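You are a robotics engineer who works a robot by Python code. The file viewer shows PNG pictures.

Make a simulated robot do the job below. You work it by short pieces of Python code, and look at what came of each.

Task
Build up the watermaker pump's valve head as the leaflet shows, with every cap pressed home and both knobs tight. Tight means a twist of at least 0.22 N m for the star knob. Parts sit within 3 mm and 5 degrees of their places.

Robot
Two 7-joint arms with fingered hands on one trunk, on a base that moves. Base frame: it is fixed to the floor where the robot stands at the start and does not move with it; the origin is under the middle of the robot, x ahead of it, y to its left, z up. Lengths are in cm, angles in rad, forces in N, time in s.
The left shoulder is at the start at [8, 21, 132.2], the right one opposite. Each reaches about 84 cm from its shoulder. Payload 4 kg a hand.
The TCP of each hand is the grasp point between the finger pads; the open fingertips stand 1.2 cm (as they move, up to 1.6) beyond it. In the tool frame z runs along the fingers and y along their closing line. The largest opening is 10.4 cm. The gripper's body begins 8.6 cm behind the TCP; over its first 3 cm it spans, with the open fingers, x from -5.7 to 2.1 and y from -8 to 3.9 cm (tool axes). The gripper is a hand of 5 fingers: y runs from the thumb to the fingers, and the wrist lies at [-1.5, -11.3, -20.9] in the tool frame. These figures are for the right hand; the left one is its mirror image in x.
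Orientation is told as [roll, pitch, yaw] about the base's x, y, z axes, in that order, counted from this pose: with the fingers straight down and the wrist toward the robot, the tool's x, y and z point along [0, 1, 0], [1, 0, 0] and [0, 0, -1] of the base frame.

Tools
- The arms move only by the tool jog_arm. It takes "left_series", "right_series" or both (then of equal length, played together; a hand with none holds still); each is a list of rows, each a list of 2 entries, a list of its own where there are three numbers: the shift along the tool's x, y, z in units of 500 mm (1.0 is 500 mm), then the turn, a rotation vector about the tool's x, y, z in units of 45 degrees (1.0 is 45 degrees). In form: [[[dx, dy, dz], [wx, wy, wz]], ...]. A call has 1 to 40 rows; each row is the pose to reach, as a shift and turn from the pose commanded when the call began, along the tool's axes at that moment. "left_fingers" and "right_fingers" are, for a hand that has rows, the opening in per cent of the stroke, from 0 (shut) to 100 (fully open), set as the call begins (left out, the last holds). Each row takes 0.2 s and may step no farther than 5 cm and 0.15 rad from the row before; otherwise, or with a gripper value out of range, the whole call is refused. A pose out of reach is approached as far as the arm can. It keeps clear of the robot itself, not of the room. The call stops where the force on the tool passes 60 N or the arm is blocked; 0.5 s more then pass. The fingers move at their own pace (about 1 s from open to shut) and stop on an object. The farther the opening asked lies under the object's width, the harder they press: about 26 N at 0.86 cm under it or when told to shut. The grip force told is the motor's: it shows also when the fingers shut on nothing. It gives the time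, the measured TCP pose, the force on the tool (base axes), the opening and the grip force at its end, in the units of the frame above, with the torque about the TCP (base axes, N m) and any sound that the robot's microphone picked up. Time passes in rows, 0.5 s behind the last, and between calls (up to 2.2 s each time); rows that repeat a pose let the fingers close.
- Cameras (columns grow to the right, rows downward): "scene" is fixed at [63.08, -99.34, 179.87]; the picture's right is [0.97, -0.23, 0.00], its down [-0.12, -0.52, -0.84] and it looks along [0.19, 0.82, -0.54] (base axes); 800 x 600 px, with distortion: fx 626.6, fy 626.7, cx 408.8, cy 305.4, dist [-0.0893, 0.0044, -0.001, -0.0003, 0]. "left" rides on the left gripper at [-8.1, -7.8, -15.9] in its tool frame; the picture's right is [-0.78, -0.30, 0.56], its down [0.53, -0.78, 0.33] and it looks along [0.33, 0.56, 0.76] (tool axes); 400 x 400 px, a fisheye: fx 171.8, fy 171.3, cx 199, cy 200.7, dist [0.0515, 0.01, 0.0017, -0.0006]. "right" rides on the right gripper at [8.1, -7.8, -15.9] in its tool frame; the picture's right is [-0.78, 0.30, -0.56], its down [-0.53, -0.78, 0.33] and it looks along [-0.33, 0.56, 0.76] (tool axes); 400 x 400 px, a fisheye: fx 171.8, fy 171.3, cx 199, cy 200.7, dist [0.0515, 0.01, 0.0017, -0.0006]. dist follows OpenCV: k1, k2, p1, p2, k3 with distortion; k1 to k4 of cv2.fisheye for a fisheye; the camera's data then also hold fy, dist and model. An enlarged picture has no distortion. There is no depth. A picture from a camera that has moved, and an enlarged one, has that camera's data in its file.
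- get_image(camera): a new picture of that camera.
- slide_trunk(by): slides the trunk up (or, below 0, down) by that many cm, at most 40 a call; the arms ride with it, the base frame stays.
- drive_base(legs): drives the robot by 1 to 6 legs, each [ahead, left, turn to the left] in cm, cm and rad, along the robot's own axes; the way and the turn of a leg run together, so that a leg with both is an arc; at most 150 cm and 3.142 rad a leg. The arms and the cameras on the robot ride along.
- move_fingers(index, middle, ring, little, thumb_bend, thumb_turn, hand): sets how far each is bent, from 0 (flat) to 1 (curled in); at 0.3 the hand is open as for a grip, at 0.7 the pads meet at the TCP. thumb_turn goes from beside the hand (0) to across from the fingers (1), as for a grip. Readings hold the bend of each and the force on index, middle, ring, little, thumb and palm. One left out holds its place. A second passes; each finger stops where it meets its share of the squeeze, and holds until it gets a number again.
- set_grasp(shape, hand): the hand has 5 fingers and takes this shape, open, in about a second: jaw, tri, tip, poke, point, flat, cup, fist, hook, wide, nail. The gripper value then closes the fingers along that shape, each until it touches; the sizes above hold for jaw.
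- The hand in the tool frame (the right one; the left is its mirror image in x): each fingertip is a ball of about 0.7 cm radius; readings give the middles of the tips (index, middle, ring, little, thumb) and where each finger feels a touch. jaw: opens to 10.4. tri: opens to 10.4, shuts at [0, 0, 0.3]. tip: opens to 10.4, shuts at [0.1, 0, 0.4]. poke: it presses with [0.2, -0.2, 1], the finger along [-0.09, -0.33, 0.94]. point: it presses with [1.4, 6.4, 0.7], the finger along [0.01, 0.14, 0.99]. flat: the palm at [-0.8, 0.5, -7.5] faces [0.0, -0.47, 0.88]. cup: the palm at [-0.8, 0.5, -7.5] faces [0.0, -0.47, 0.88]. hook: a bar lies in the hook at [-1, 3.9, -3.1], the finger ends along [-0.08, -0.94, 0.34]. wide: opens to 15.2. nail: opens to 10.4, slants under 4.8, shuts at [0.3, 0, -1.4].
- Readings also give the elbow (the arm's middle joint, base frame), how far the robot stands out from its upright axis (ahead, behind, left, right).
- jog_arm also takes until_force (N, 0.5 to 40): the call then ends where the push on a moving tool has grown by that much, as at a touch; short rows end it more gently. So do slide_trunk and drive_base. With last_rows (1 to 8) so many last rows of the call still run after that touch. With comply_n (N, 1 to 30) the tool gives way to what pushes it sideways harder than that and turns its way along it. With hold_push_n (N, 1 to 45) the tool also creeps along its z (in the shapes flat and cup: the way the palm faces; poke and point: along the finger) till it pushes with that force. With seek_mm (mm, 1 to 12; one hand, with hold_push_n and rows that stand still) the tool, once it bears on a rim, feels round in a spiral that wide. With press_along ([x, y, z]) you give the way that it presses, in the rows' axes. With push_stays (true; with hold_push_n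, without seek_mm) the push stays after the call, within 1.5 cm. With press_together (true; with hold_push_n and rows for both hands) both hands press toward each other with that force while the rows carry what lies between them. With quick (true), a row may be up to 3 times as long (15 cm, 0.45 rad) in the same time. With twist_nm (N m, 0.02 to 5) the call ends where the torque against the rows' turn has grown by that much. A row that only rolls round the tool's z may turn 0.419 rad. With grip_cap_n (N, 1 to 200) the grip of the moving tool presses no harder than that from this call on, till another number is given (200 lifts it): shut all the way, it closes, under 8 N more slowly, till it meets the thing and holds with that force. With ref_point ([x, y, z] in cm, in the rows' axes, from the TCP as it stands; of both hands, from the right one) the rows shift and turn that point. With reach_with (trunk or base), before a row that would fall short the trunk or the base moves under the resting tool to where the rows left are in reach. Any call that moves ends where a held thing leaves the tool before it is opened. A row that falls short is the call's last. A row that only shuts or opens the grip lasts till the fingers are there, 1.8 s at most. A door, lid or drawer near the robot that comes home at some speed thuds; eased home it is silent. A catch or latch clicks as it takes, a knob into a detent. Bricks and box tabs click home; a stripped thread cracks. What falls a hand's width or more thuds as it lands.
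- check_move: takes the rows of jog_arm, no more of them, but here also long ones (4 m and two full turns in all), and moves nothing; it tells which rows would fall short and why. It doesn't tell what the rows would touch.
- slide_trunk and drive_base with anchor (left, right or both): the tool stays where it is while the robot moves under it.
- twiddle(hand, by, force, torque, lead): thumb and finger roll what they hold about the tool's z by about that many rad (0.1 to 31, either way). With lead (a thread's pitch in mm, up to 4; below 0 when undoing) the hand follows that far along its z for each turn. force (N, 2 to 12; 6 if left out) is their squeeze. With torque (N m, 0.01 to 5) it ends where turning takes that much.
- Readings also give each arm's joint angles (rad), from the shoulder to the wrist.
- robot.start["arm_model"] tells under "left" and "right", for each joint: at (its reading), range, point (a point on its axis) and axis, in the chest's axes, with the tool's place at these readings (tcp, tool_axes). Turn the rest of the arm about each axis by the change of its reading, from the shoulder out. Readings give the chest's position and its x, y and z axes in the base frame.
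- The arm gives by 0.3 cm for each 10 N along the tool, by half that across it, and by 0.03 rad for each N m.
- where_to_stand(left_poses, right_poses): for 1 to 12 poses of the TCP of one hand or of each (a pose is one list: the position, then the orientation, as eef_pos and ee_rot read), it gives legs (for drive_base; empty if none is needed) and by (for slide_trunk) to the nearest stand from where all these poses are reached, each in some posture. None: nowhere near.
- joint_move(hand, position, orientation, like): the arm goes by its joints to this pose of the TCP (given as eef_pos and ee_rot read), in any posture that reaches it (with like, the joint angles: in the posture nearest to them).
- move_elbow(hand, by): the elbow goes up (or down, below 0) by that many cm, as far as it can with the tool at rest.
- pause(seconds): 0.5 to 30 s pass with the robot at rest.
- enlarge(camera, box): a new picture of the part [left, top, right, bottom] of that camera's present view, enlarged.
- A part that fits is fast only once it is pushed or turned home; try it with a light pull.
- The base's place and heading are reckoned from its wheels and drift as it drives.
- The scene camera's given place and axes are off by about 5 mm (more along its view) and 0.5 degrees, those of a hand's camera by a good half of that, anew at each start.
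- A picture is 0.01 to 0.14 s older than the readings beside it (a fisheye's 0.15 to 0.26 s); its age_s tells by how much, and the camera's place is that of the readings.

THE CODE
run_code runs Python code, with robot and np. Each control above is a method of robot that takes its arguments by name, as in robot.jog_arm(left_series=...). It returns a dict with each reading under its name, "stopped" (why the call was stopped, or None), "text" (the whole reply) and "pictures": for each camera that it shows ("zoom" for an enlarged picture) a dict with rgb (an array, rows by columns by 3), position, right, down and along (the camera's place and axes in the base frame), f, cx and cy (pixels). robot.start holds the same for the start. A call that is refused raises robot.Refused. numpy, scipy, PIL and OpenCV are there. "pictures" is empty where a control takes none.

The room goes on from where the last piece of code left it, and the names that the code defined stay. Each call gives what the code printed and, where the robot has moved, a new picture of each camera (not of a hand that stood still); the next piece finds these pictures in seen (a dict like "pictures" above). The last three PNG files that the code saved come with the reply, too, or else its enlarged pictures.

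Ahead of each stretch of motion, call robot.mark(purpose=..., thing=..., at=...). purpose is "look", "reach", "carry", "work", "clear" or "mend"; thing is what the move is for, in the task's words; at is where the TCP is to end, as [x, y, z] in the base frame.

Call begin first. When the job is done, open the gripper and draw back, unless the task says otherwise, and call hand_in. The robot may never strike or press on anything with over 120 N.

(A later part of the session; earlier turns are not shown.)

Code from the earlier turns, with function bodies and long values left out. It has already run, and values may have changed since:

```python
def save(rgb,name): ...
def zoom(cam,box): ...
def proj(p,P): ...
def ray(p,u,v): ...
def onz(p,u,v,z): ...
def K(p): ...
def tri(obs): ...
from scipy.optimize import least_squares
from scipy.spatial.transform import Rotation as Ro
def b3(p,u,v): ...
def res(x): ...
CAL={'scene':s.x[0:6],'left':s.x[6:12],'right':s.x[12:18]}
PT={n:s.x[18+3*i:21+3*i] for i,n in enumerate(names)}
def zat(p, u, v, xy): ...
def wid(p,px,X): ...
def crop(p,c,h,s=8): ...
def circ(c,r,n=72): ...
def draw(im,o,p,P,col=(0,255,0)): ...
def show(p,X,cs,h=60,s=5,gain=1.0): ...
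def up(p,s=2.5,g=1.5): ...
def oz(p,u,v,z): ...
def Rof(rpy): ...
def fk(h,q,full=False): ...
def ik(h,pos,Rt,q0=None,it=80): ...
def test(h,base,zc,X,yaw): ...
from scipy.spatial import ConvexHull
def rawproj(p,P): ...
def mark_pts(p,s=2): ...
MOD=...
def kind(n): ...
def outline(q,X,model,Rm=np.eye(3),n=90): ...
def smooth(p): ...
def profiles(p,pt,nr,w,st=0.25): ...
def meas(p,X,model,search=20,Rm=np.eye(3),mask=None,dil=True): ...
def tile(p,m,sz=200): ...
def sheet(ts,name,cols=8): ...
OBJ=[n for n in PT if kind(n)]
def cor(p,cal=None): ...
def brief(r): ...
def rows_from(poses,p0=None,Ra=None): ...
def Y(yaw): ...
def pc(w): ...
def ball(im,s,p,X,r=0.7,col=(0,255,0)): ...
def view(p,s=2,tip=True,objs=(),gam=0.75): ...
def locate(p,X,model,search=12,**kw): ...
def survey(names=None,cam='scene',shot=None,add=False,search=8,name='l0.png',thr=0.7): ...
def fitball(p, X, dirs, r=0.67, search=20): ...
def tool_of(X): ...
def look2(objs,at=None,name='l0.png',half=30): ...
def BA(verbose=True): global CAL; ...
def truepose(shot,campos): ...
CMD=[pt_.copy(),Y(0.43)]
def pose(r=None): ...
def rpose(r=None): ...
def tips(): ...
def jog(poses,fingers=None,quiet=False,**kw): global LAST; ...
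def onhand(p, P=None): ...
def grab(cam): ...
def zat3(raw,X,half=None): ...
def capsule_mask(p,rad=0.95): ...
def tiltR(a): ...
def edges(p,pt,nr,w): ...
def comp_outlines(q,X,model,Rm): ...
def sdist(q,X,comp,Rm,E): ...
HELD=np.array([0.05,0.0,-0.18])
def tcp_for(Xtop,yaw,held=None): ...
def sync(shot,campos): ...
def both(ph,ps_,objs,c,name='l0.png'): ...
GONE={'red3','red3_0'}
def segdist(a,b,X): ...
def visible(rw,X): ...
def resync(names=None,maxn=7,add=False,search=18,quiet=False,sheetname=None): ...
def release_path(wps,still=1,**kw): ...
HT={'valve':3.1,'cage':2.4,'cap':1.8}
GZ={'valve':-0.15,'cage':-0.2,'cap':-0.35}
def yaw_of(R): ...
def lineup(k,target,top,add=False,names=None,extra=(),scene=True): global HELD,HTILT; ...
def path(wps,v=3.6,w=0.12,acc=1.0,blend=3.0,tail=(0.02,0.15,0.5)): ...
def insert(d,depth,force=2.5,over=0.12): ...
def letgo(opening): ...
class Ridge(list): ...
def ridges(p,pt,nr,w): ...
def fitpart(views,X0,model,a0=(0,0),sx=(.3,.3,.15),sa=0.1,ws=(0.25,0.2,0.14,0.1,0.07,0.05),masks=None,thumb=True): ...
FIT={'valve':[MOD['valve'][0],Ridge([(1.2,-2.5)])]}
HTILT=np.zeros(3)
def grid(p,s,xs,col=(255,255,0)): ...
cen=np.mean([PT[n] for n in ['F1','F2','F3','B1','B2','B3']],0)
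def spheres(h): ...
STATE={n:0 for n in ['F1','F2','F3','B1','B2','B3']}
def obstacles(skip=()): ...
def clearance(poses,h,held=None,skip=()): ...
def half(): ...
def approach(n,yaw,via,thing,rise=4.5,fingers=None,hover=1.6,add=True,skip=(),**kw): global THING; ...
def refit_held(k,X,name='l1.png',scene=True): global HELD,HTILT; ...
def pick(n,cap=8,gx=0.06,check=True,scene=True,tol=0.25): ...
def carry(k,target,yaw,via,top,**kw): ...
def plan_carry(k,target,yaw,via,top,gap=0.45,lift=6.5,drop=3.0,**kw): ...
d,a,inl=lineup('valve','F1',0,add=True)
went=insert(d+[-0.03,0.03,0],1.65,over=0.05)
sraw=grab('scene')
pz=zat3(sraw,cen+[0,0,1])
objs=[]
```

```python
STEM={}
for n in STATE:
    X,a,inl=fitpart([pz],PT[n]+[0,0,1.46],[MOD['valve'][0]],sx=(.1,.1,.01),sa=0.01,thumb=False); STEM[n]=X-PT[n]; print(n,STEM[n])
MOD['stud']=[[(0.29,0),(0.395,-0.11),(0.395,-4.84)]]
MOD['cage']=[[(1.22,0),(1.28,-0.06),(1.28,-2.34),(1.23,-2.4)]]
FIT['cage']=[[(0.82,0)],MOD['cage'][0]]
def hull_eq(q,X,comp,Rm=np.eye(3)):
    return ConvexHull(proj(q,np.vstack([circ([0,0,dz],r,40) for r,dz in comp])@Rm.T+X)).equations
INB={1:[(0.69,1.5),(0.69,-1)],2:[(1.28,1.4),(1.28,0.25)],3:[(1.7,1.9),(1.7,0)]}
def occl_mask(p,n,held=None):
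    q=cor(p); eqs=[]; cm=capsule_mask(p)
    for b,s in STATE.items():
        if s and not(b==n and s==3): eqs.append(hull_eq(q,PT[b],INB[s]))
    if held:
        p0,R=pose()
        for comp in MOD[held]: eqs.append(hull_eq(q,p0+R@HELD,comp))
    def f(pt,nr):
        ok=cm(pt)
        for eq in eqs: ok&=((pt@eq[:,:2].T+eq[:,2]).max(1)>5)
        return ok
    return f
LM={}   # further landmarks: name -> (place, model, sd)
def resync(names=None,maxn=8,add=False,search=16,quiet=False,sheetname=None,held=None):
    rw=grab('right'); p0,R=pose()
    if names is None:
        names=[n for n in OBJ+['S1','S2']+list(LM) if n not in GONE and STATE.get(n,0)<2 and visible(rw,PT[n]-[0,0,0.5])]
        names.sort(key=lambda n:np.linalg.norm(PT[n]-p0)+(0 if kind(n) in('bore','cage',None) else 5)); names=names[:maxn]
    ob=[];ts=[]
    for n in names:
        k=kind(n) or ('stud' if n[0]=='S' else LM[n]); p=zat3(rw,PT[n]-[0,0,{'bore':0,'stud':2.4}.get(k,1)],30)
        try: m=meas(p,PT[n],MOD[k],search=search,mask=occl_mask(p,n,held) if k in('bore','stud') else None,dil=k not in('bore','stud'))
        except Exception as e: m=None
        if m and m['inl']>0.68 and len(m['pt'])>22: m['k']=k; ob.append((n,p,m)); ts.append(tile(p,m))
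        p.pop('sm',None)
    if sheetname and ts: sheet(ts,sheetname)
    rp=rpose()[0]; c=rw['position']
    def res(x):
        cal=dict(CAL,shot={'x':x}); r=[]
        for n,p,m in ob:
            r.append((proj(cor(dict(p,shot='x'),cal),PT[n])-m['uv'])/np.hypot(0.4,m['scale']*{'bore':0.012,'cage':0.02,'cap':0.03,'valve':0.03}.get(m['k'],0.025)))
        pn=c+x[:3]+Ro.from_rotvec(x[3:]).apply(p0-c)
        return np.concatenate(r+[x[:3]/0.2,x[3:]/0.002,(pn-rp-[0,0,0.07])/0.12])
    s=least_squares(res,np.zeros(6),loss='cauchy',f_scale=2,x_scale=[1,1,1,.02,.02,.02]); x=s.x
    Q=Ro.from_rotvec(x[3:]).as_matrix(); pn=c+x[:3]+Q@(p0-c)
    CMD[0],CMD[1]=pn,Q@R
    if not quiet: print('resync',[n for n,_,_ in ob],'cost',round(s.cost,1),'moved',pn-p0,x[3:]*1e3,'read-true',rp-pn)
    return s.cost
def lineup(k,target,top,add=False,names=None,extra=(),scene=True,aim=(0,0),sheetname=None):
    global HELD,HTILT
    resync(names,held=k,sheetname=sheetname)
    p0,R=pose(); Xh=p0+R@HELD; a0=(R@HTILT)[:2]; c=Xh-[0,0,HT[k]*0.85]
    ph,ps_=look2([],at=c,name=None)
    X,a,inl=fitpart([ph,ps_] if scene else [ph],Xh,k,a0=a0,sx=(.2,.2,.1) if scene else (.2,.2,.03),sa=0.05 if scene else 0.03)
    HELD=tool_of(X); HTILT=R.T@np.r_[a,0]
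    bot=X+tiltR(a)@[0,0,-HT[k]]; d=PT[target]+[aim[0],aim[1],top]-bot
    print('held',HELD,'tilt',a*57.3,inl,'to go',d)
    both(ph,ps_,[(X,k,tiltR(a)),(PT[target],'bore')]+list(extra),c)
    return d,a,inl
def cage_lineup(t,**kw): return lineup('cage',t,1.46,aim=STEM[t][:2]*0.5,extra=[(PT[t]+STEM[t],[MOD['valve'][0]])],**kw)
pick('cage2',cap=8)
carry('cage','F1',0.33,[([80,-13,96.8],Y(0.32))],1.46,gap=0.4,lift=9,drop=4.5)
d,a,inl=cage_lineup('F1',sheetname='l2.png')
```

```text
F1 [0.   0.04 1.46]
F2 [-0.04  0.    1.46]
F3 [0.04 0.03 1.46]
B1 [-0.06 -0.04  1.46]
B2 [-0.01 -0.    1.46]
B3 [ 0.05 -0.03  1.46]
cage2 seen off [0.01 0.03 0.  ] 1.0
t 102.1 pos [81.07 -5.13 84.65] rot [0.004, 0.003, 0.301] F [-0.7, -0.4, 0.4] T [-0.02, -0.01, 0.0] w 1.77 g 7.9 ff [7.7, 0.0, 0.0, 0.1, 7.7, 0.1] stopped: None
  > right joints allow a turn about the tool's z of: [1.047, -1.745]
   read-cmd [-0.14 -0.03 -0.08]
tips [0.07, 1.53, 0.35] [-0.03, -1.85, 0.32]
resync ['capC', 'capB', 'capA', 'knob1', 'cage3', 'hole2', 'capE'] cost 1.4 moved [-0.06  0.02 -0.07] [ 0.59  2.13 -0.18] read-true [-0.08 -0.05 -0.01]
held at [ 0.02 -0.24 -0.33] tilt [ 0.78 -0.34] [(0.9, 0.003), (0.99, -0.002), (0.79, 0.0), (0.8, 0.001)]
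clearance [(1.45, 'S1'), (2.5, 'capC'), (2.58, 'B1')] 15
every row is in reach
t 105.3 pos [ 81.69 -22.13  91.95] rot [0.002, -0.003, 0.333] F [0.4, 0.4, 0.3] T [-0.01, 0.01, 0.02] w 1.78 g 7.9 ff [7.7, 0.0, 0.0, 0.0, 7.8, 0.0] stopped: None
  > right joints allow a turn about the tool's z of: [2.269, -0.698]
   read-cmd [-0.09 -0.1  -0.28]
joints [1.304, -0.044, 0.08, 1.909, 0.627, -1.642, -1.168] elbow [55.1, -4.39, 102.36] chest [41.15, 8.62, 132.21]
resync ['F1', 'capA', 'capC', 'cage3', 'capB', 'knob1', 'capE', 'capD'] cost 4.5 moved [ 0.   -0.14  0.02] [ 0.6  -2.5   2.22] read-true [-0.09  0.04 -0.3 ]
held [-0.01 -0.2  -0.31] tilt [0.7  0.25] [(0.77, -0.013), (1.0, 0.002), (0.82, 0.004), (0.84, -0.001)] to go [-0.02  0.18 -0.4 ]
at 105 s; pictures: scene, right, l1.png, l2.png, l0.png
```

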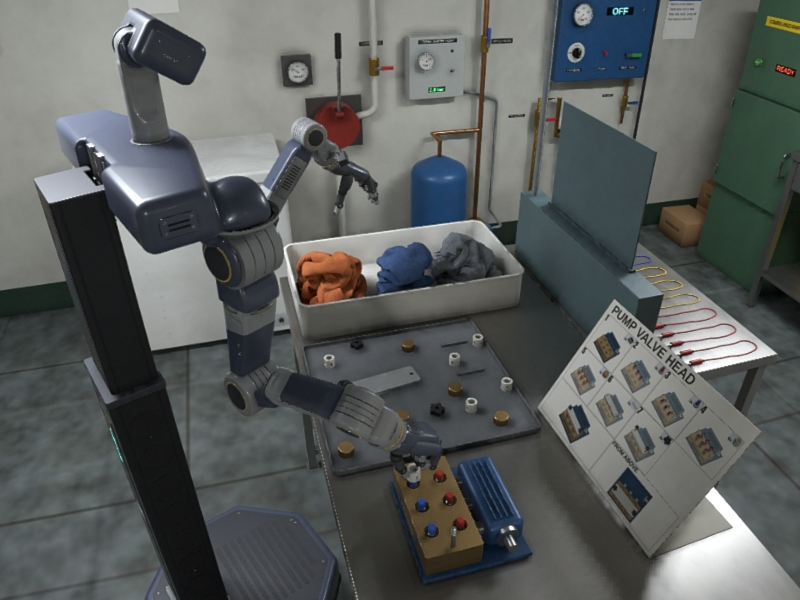

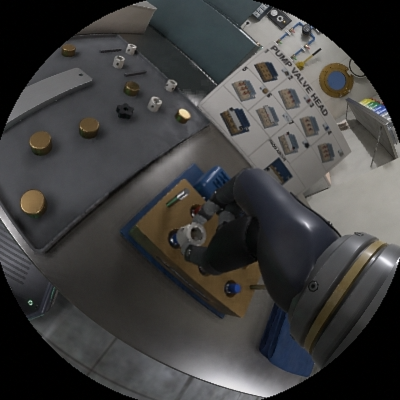

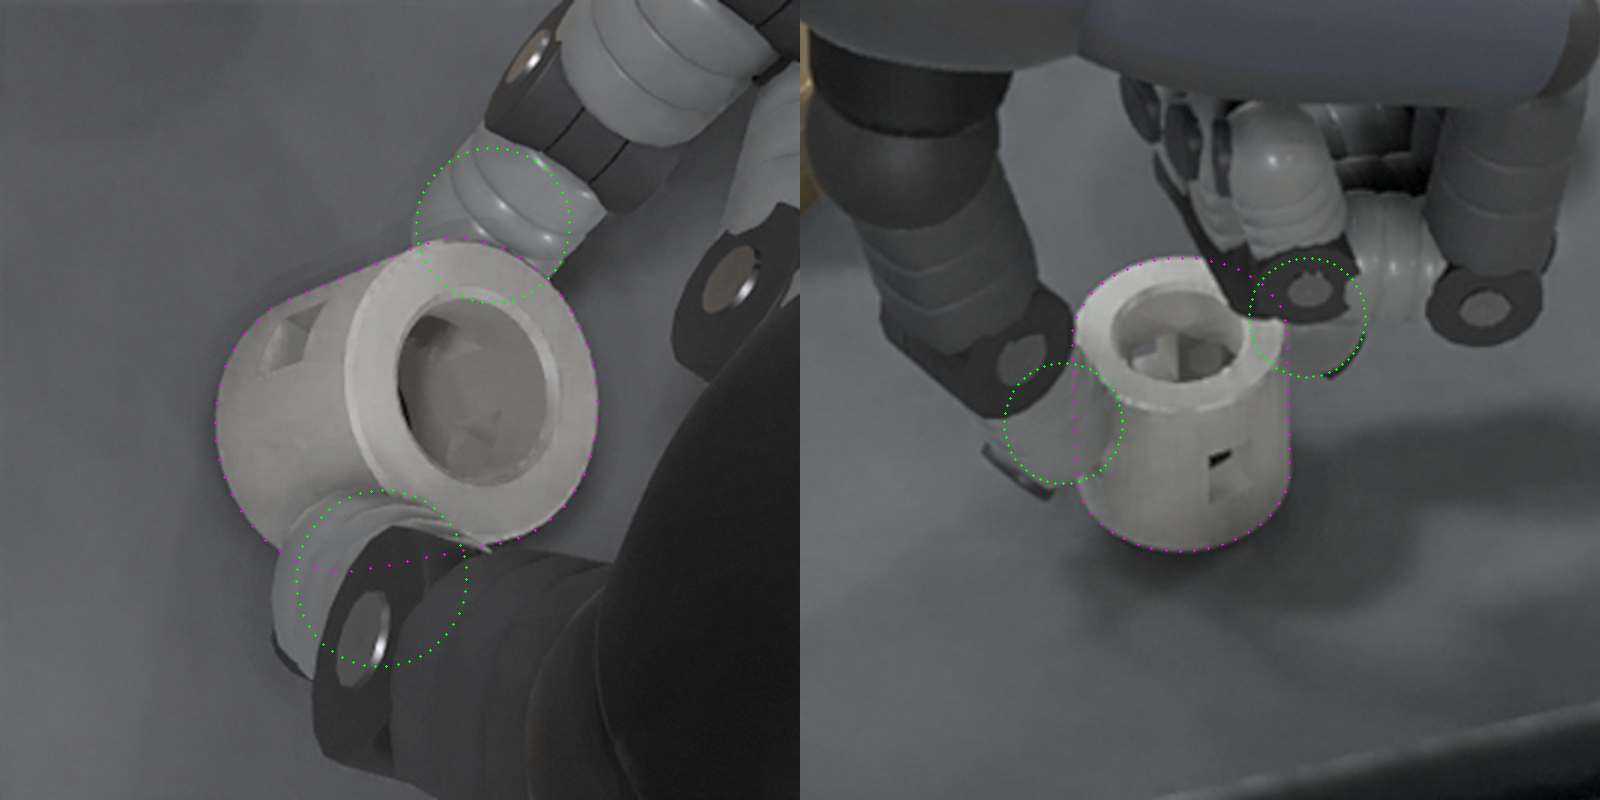

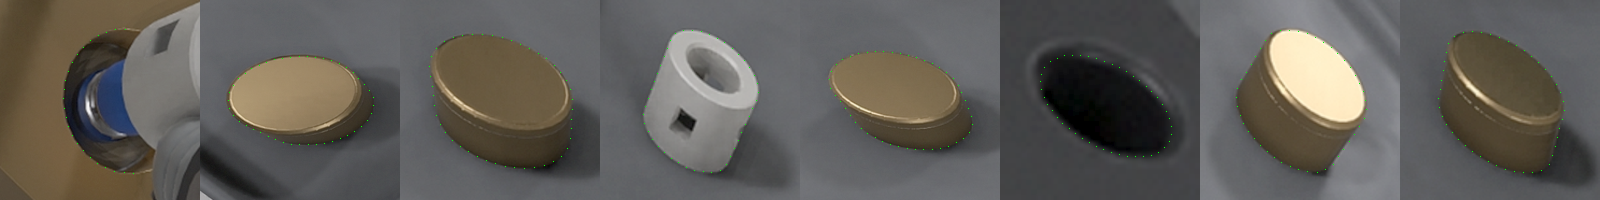

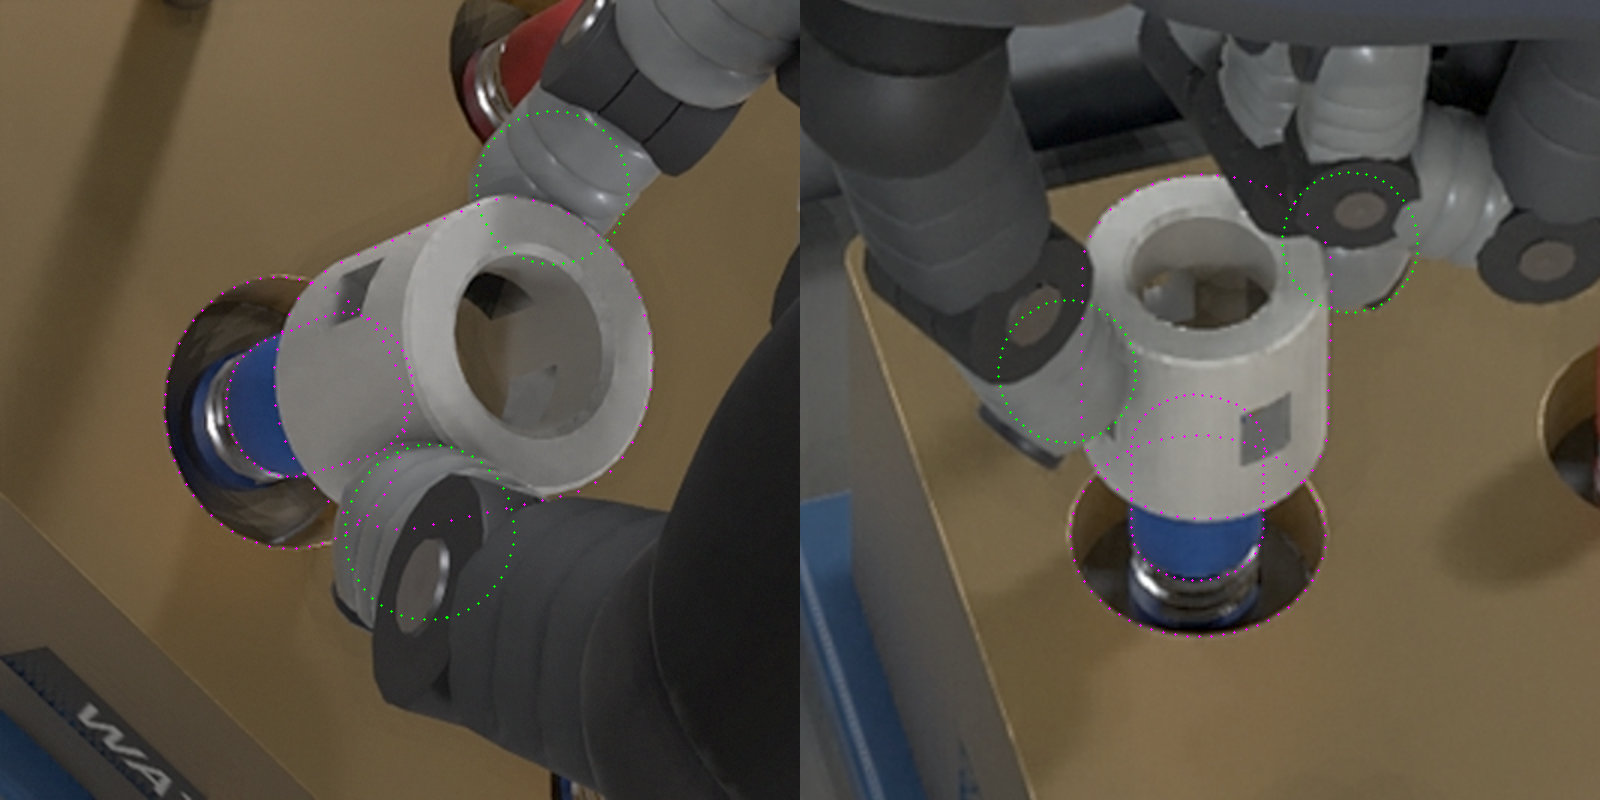

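```python
went=insert(d,2.36,over=0.02)
Xh=pose()[0]+pose()[1]@HELD
ph,ps2=look2([(Xh,'cage'),(PT['F1'],'bore')],at=Xh-[0,0,1.0])
```

```text
t 108.1 pos [ 81.61 -22.08  89.49] rot [0.002, -0.003, 0.333] F [-1.4, 0.2, 0.8] T [0.0, -0.04, -0.02] w 1.82 g 8.0 ff [9.2, 0.0, 0.0, 0.0, 7.9, 0.1] stopped: stopped in row 11 (right hand): the force on the tool changed by as much as was asked; the commanded pose now lies on the row's line, as far along as the tool got
  > right joints allow a turn about the tool's z of: [2.443, -0.873]
  > stopped in row 11 (right hand): the force on the tool changed by as much as was asked; the commanded pose now lies on the row's line, as far along as the tool got
went in 2.36 of 2.36
at 108 s; pictures: scene, right, l0.png
```

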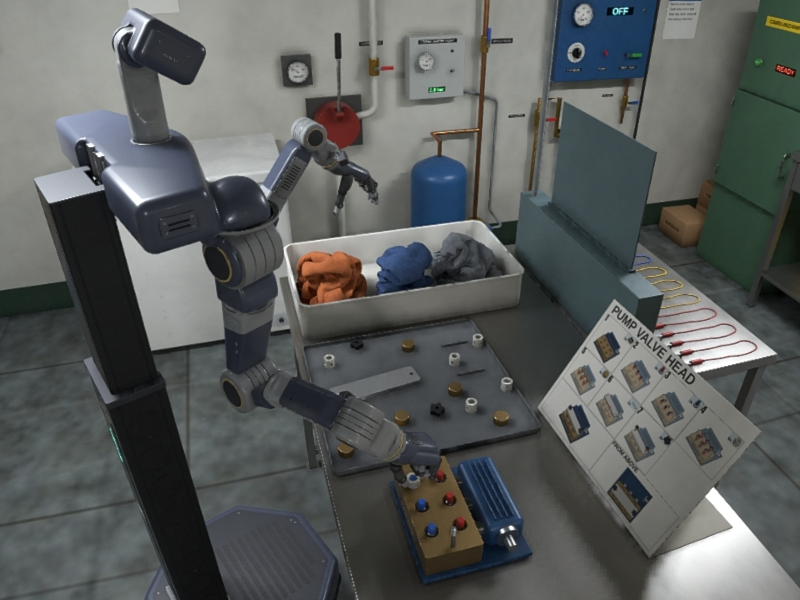

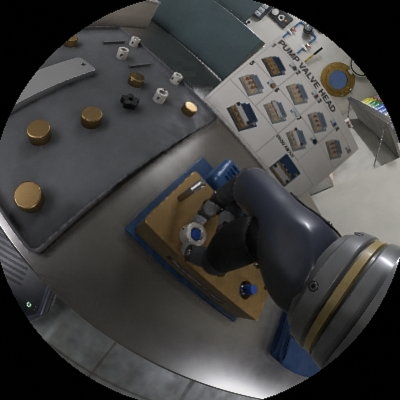

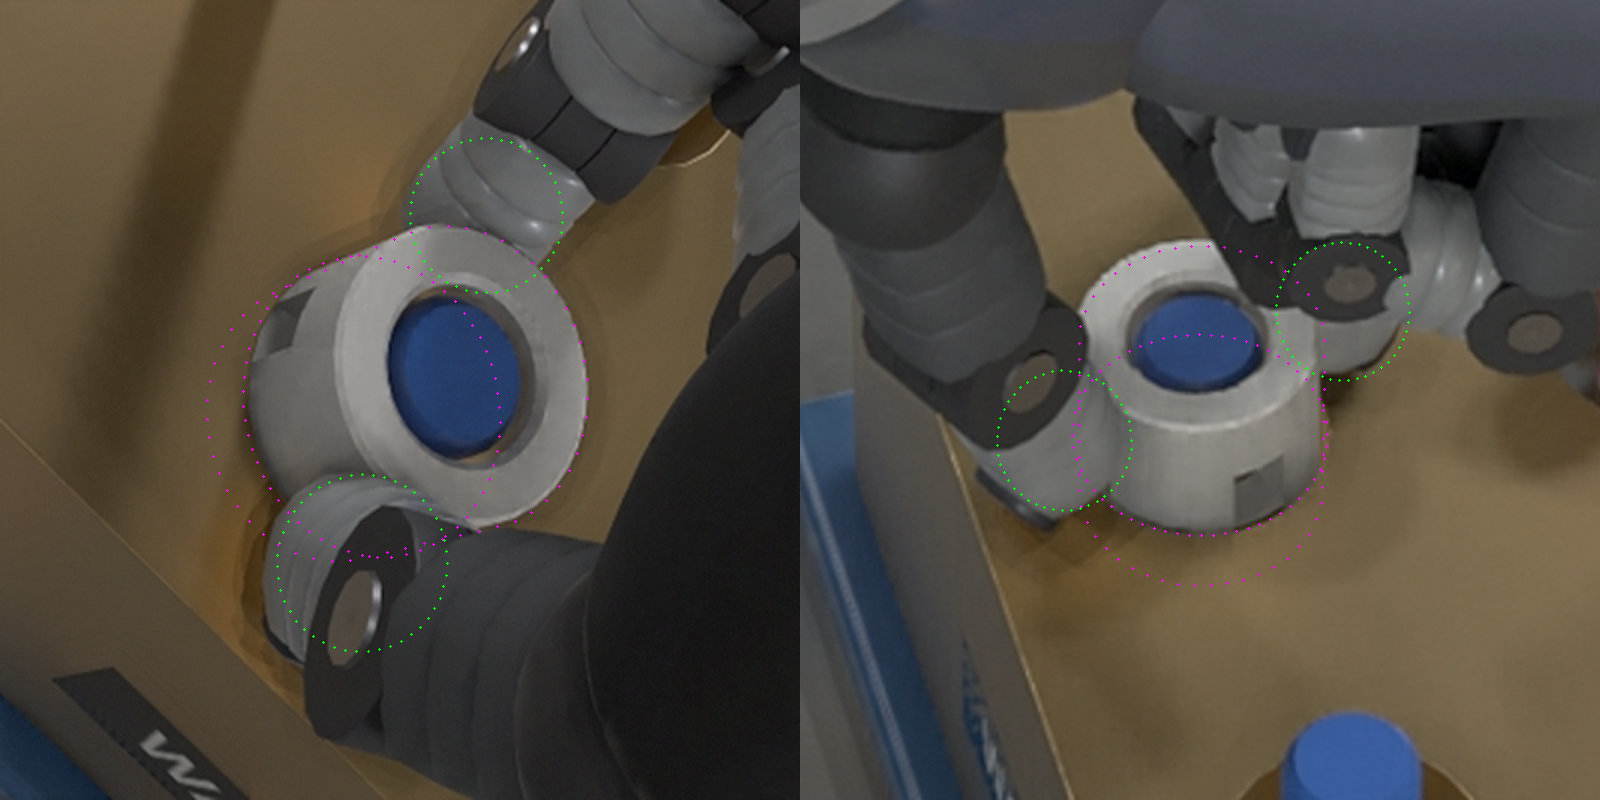

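```python
STATE['F1']=2
letgo(3.7)
approach('cage3',0.5,[([85,-16,95.5],Y(0.38))],"cage",skip=('F1',),rise=6)
pick('cage3',cap=8)
carry('cage','F3',0.9,[([88.5,-20,95.3],Y(0.8))],1.46,gap=0.4,drop=3.0)
d,a,inl=cage_lineup('F3',scene=False)
```

```text
opened 4.0 [0.6, 0.0, 0.0, 0.1, 0.1, 0.1] [-0.1, 0.7, 0.1]
clearance [(0.64, 'B1'), (1.17, 'S1'), (3.44, 'knob1')] 17
t 113.3 pos [100.47   0.63  86.36] rot [0.004, -0.001, 0.493] F [0.7, 0.1, 0.2] T [-0.02, -0.01, 0.01] w 3.68 g 0.0 ff [0.0, 0.1, 0.1, 0.0, 0.0, 0.0] stopped: None
  > right joints allow a turn about the tool's z of: [3.142, -2.094]
   read-cmd [ 0.08 -0.06  0.03]
joints [0.698, 0.223, -0.363, 1.452, 0.353, -1.068, -0.457] elbow [61.26, -9.02, 102.75] chest [41.22, 8.78, 132.31]
resync ['capD', 'knob1', 'cage5', 'hole2', 'cage6'] cost 3.5 moved [0.01 0.01 0.07] [ 0.41 -0.68 -5.51] read-true [ 0.07 -0.07 -0.04]
cage3 seen off [ 0.01 -0.01  0.  ] 1.0
t 115.8 pos [100.51   0.55  84.72] rot [0.004, -0.001, 0.493] F [-0.5, 0.6, 0.8] T [0.01, -0.01, 0.02] w 2.02 g 7.8 ff [8.1, 0.0, 0.0, 0.0, 8.0, 0.0] stopped: None
  > right joints allow a turn about the tool's z of: [2.967, -1.92]
   read-cmd [ 0.08 -0.08 -0.01]
tips [0.1, 1.65, 0.48] [0.06, -1.85, 0.29]
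resync ['cage4', 'capD', 'knob1', 'cage5', 'hole2', 'cage6'] cost 1.3 moved [-0.   -0.02 -0.  ] [ 0.54 -0.56 -0.22] read-true [ 0.09 -0.06 -0.01]
held at [ 0.09 -0.14 -0.25] tilt [0.24 0.27] [(0.91, 0.006), (1.0, -0.001), (0.63, -0.0), (0.94, 0.004)]
clearance [(2.46, 'S2'), (3.2, 'B1'), (3.24, 'S1')] 20
every row is in reach
t 120.7 pos [ 82.38 -33.24  92.24] rot [-0.001, 0.002, 0.903] F [-0.4, 0.0, 0.9] T [0.0, 0.02, 0.03] w 1.97 g 8.1 ff [8.2, 0.0, 0.1, 0.0, 8.2, 0.0] stopped: None
  > right joints allow a turn about the tool's z of: [3.316, -1.92]
   read-cmd [ 0.08 -0.05 -0.08]
joints [1.578, 0.478, -0.106, 1.314, 0.703, -1.969, -1.738] elbow [61.82, -18.05, 104.85] chest [41.06, 8.56, 132.28]
resync ['F3', 'F2', 'B1', 'S1', 'capA', 'capC', 'capB', 'knob1'] cost 1.8 moved [ 0.11 -0.07 -0.02] [-1.73 -0.79  1.8 ] read-true [-0.03  0.03 -0.06]
held [ 0.13 -0.12 -0.24] tilt [0.01 0.87] [(0.88, -0.002), (0.96, -0.006)] to go [-0.05  0.06 -0.37]
at 121 s; pictures: scene, right, l1.png, l0.png
```

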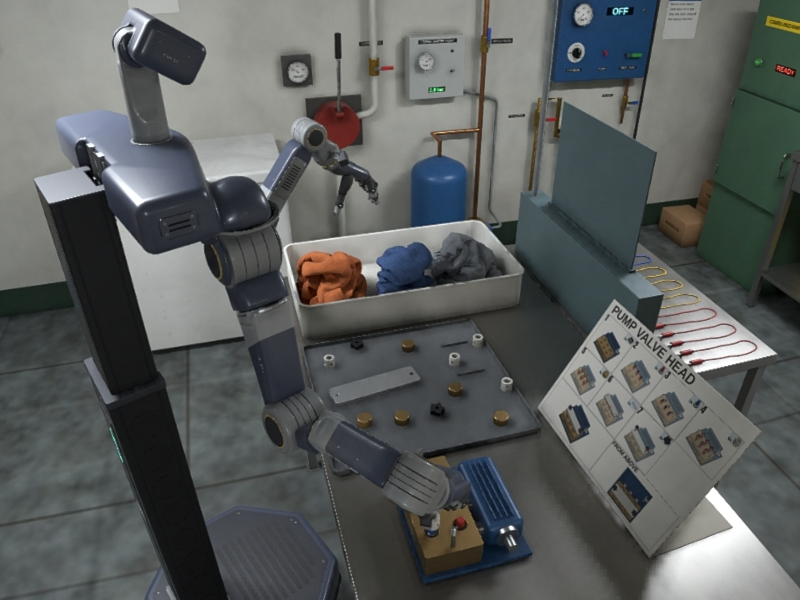

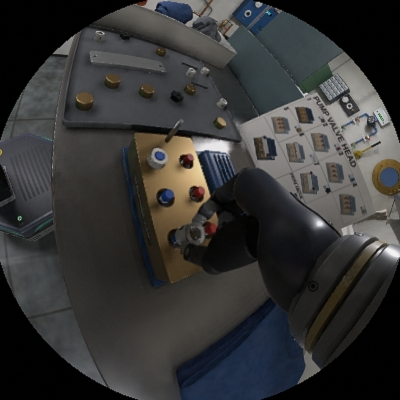

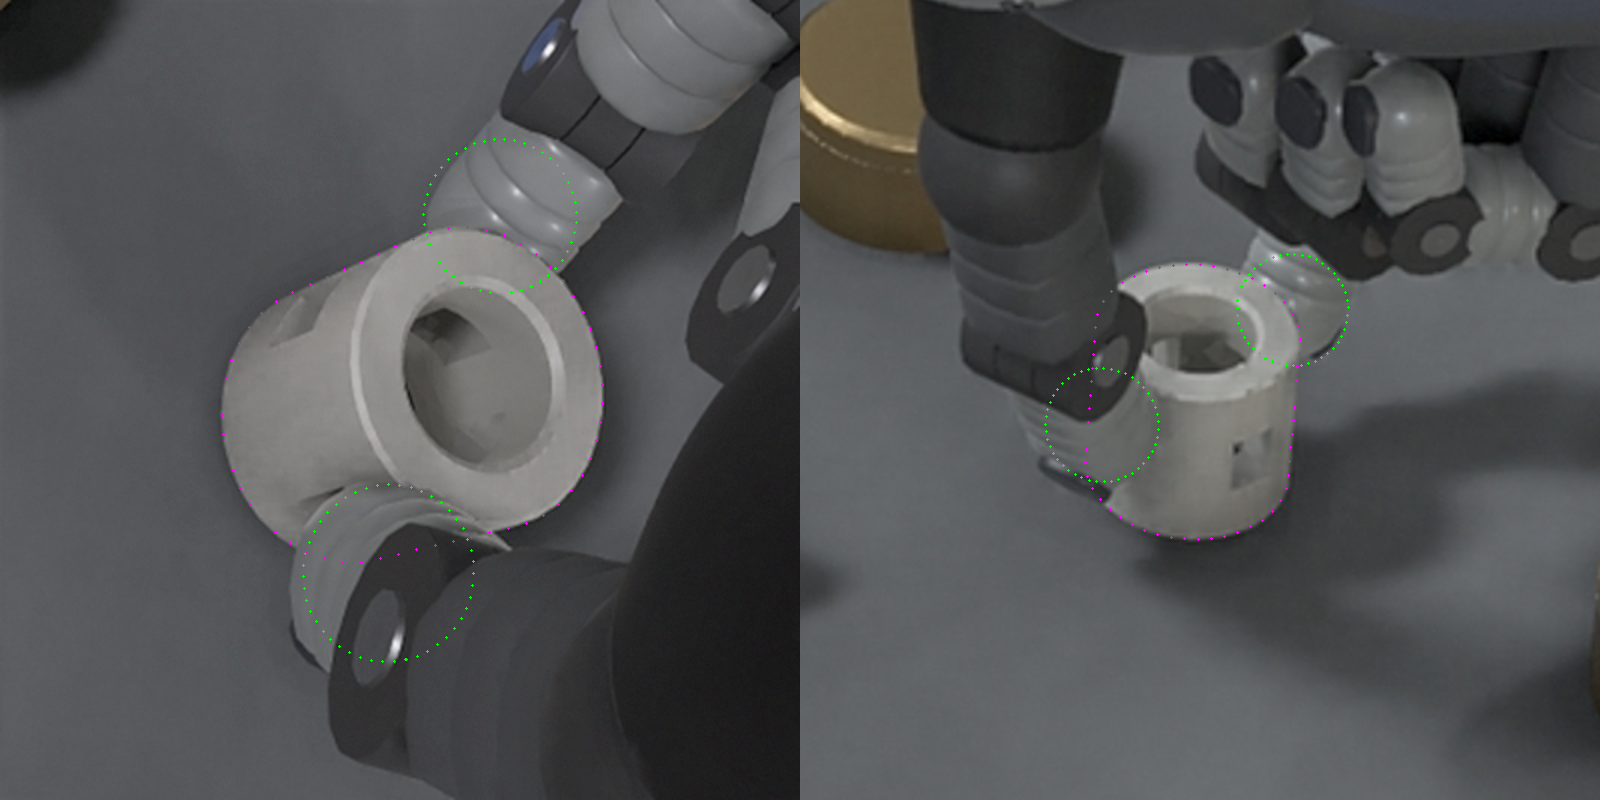

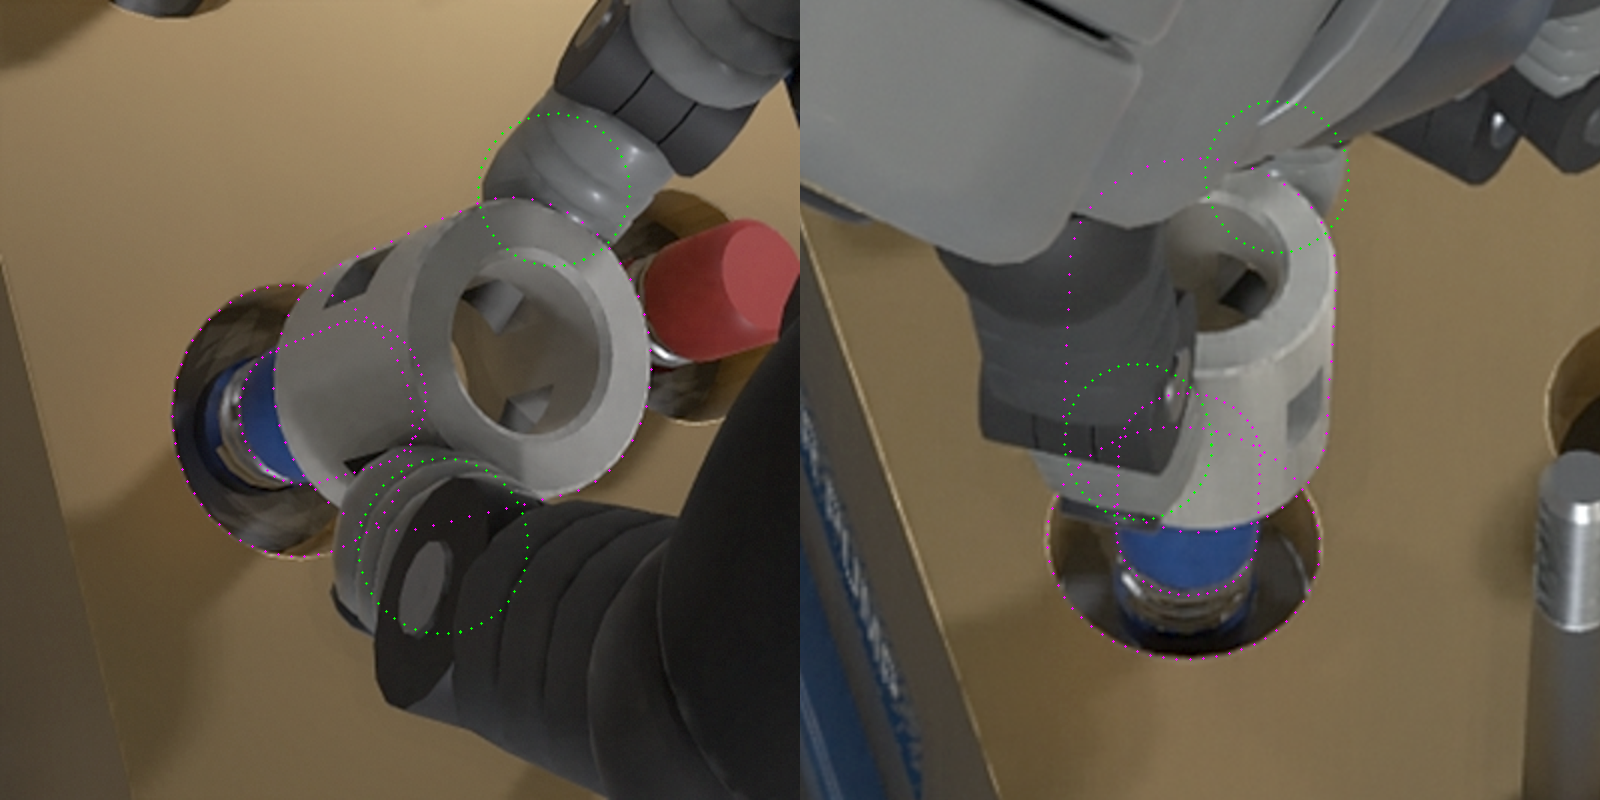

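```python
went=insert(d,2.38,over=0.02)
assert went>2.1
STATE['F3']=2
letgo(3.7)
approach('cage4',0.4,[([92,-20,95],Y(0.68))],"cage",skip=('F3',),rise=5)
pick('cage4',cap=8)
carry('cage','F2',0.55,[([90,-20,95.3],Y(0.52))],1.46,gap=0.4,drop=3.0)
d,a,inl=cage_lineup('F2')
```

```text
t 122.7 pos [ 82.26 -33.12  90.25] rot [-0.001, 0.002, 0.903] F [-0.9, -0.4, -0.1] T [0.0, 0.02, -0.03] w 2.13 g 7.6 ff [7.6, 0.0, 0.0, 0.0, 8.2, 0.0] stopped: stopped in row 7 (right hand): the force on the tool changed by as much as was asked; the commanded pose now lies on the row's line, as far along as the tool got
  > right joints allow a turn about the tool's z of: [5.236, -1.92]
  > stopped in row 7 (right hand): the force on the tool changed by as much as was asked; the commanded pose now lies on the row's line, as far along as the tool got
went in 1.68 of 2.38
Traceback (most recent call last):
  File "code46", line 3, in <module>
    assert went>2.1
           ^^^^^^^^
AssertionError
at 123 s; pictures: scene, right
```

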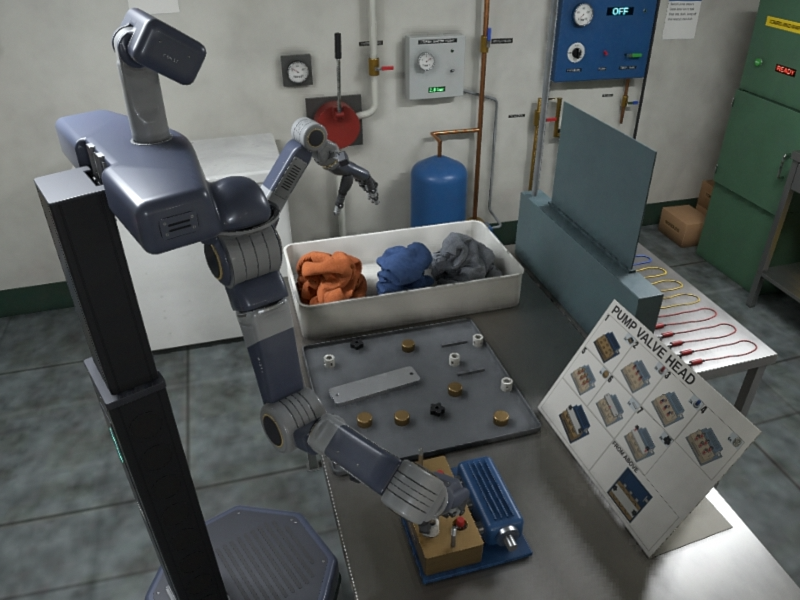

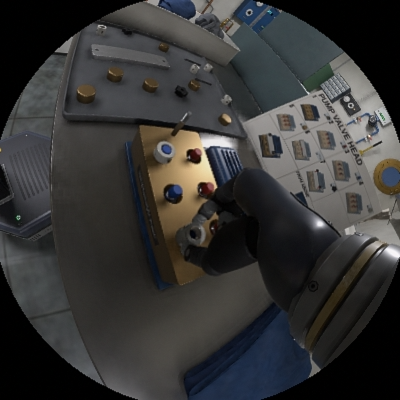

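```python
d,a,inl=lineup('cage','F3',0,scene=False)
c=pose()[0]+pose()[1]@[-2,0,-2]; save(view(zat3(grab('scene'),c),1.5),'l1.png')
print(clearance([pose()],half(),skip=('F3',)))
```

```text
code17:47: RuntimeWarning: Mean of empty slice.
  sc=np.minimum(np.linalg.norm(gx[yy,xx]*nr[None,:,0:1]+gy[yy,xx]*nr[None,:,1:2],axis=-1),6).mean(1)
numpy/_core/_methods.py:136: RuntimeWarning: invalid value encountered in divide
  ret = um.true_divide(
resync ['F2', 'B1', 'S1', 'capA', 'capC', 'capB', 'knob1'] cost 1.4 moved [-0.04  0.17  0.07] [ 0.28 -0.23  0.56] read-true [-0.06 -0.08 -0.07]
held [ 0.1  -0.11 -0.24] tilt [-1.72 -0.23] [(0.91, 0.002), (0.94, -0.002)] to go [-0.05 -0.1   0.15]
[(1.17, 'S2'), (2.36, 'F2'), (2.55, 'B2')]
at 123 s; pictures: l0.png, l1.png
```

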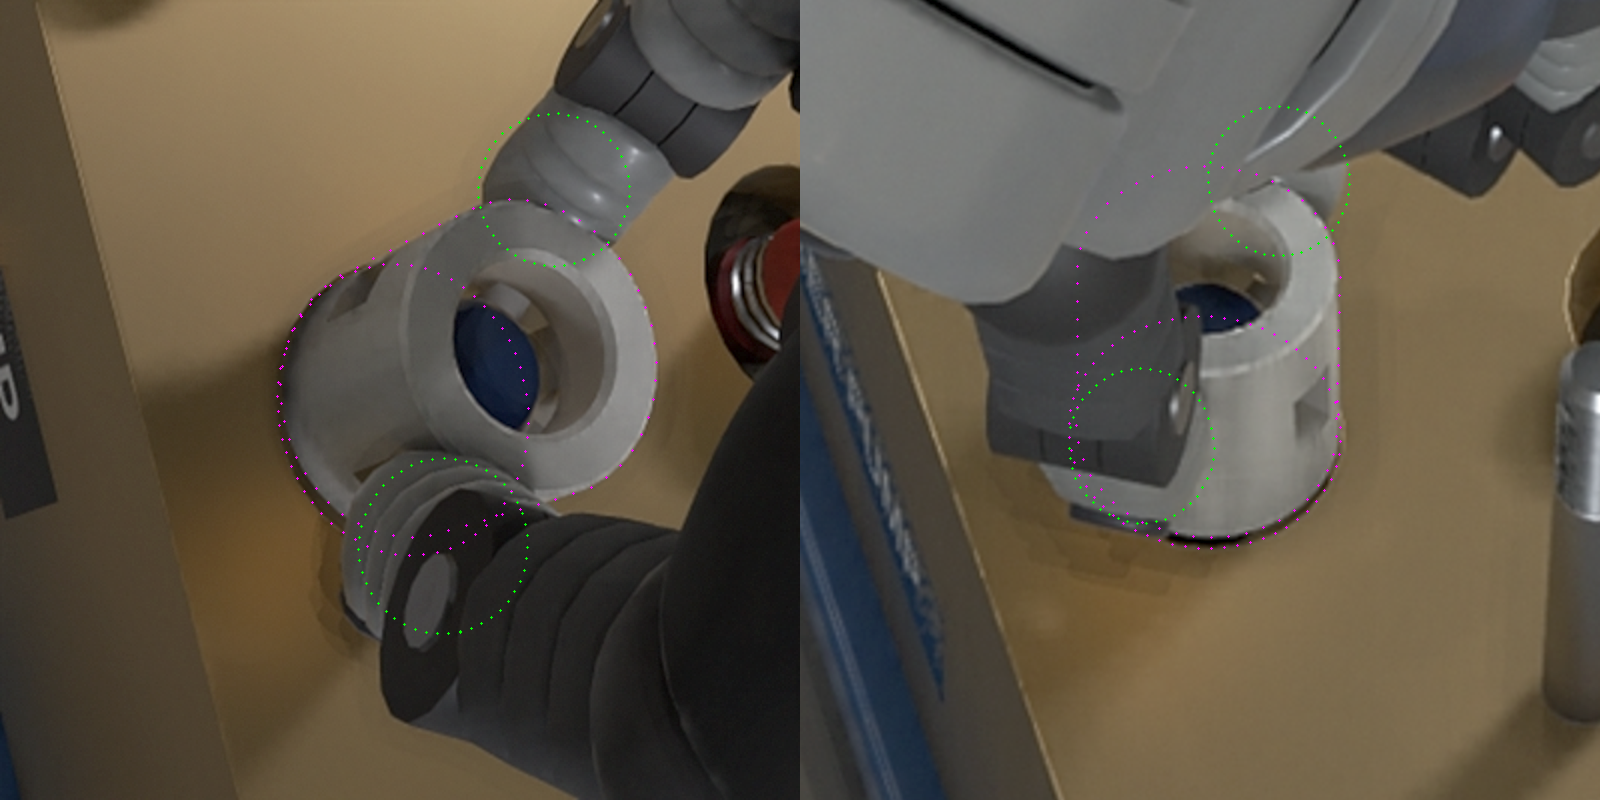

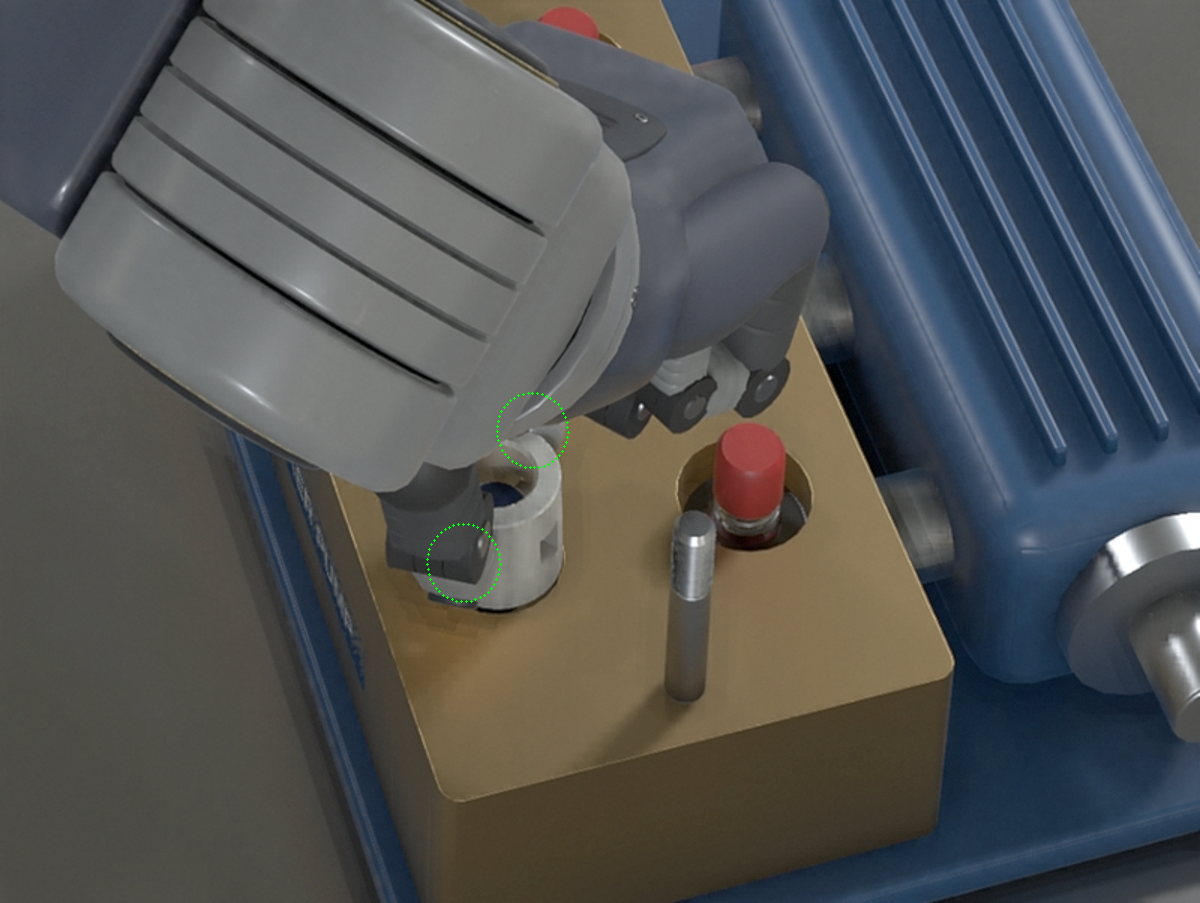

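```python
p0,R=pose(); dxy=np.array([-0.04,-0.14,0])
r=jog([(p0+dxy*0.8-[0,0,0.03],R),(p0+dxy-[0,0,0.2],R),(p0+dxy-[0,0,0.42],R),(p0+dxy-[0,0,0.62],R),(p0+dxy-[0,0,0.78],R)],until_force=3)
went=p0[2]-rpose()[0][2]; print(went)
assert went>0.55
STATE['F3']=2
letgo(3.7)
approach('cage4',0.4,[([92,-20,95],Y(0.68))],"cage",skip=('F3',),rise=5)
pick('cage4',cap=8)
carry('cage','F2',0.55,[([90,-20,95.3],Y(0.52))],1.46,gap=0.4,drop=3.0)
d,a,inl=cage_lineup('F2')
```

```text
t 124.0 pos [ 82.33 -33.39  89.5 ] rot [-0.001, 0.002, 0.903] F [0.7, 0.5, -0.3] T [0.06, -0.02, 0.0] w 2.13 g 8.1 ff [8.3, 0.0, 0.1, 0.0, 7.9, 0.0] stopped: None
  > right joints allow a turn about the tool's z of: [5.236, -1.92]
   read-cmd [ 0.05 -0.21 -0.04]
0.8155508979001809
opened 3.62 [0.0, 0.1, 0.1, 0.0, 0.0, 0.0] [0.1, 0.5, 0.7]
clearance [(1.02, 'S2'), (2.19, 'B2'), (2.28, 'F2')] 22
t 130.4 pos [110.64   5.55  86.39] rot [0.004, 0.001, 0.4] F [-0.3, -0.5, 0.5] T [-0.03, 0.01, 0.02] w 3.62 g 0.1 ff [0.0, 0.0, 0.0, 0.0, 0.1, 0.0] stopped: None
  > right joints allow a turn about the tool's z of: [1.571, -1.047]
   read-cmd [ 0.01 -0.12  0.06]
joints [0.489, 0.578, -0.391, 1.011, 0.311, -0.911, -0.164] elbow [71.44, -8.74, 106.03] chest [41.24, 8.73, 132.1]
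resync ['cage5', 'capE', 'capD', 'cage6'] cost 1.5 moved [-0.07  0.06  0.1 ] [ 0.38 -0.01  0.86] read-true [ 0.07 -0.18 -0.04]
cage4 seen off [-0. -0.  0.] 1.0
t 133.4 pos [110.7    5.51  84.71] rot [0.004, 0.001, 0.4] F [2.7, 0.4, 0.0] T [0.03, -0.05, 0.03] w 2.22 g 7.7 ff [7.9, 0.0, 0.0, 0.0, 5.4, 0.0] stopped: None
  > right joints allow a turn about the tool's z of: [1.571, -1.047]
   read-cmd [ 0.05 -0.1  -0.02]
tips [0.02, 2.15, 0.37] [0.03, -1.36, 0.2]
resync ['cage5', 'capE', 'capD', 'cage6'] cost 0.6 moved [ 0.05 -0.03  0.04] [ 0.54 -0.43  0.17] read-true [-0.01 -0.07 -0.06]
held at [ 0.09  0.34 -0.18] tilt [-0.93  2.21] [(0.95, 0.007), (0.97, -0.001), (0.78, -0.003), (0.9, 0.002)]
clearance [(3.03, 'F1'), (3.08, 'B2'), (3.16, 'F3')] 21
every row is in reach
t 137.8 pos [ 81.69 -27.96  92.32] rot [0.003, 0.003, 0.552] F [0.0, 0.2, -0.7] T [0.0, 0.0, 0.01] w 2.02 g 7.7 ff [6.6, 0.0, 0.0, 0.0, 6.6, 0.1] stopped: None
  > right joints allow a turn about the tool's z of: [2.618, -2.618]
   read-cmd [-0.   -0.11 -0.06]
joints [1.429, 0.204, 0.072, 1.67, 0.658, -1.845, -1.428] elbow [59.11, -10.72, 102.63] chest [41.22, 8.57, 132.29]
resync ['F2', 'B1', 'S1', 'capA', 'capC', 'capB', 'knob1', 'capE'] cost 3.0 moved [-0.07 -0.03  0.07] [-0.77  1.01  1.8 ] read-true [ 0.07 -0.08 -0.12]
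held [ 0.11  0.12 -0.16] tilt [-0.2   0.65] [(0.97, 0.002), (0.96, -0.001), (0.93, 0.002), (1.0, 0.007)] to go [ 0.18  0.08 -0.44]
at 138 s; pictures: scene, right, l1.png, l0.png
```

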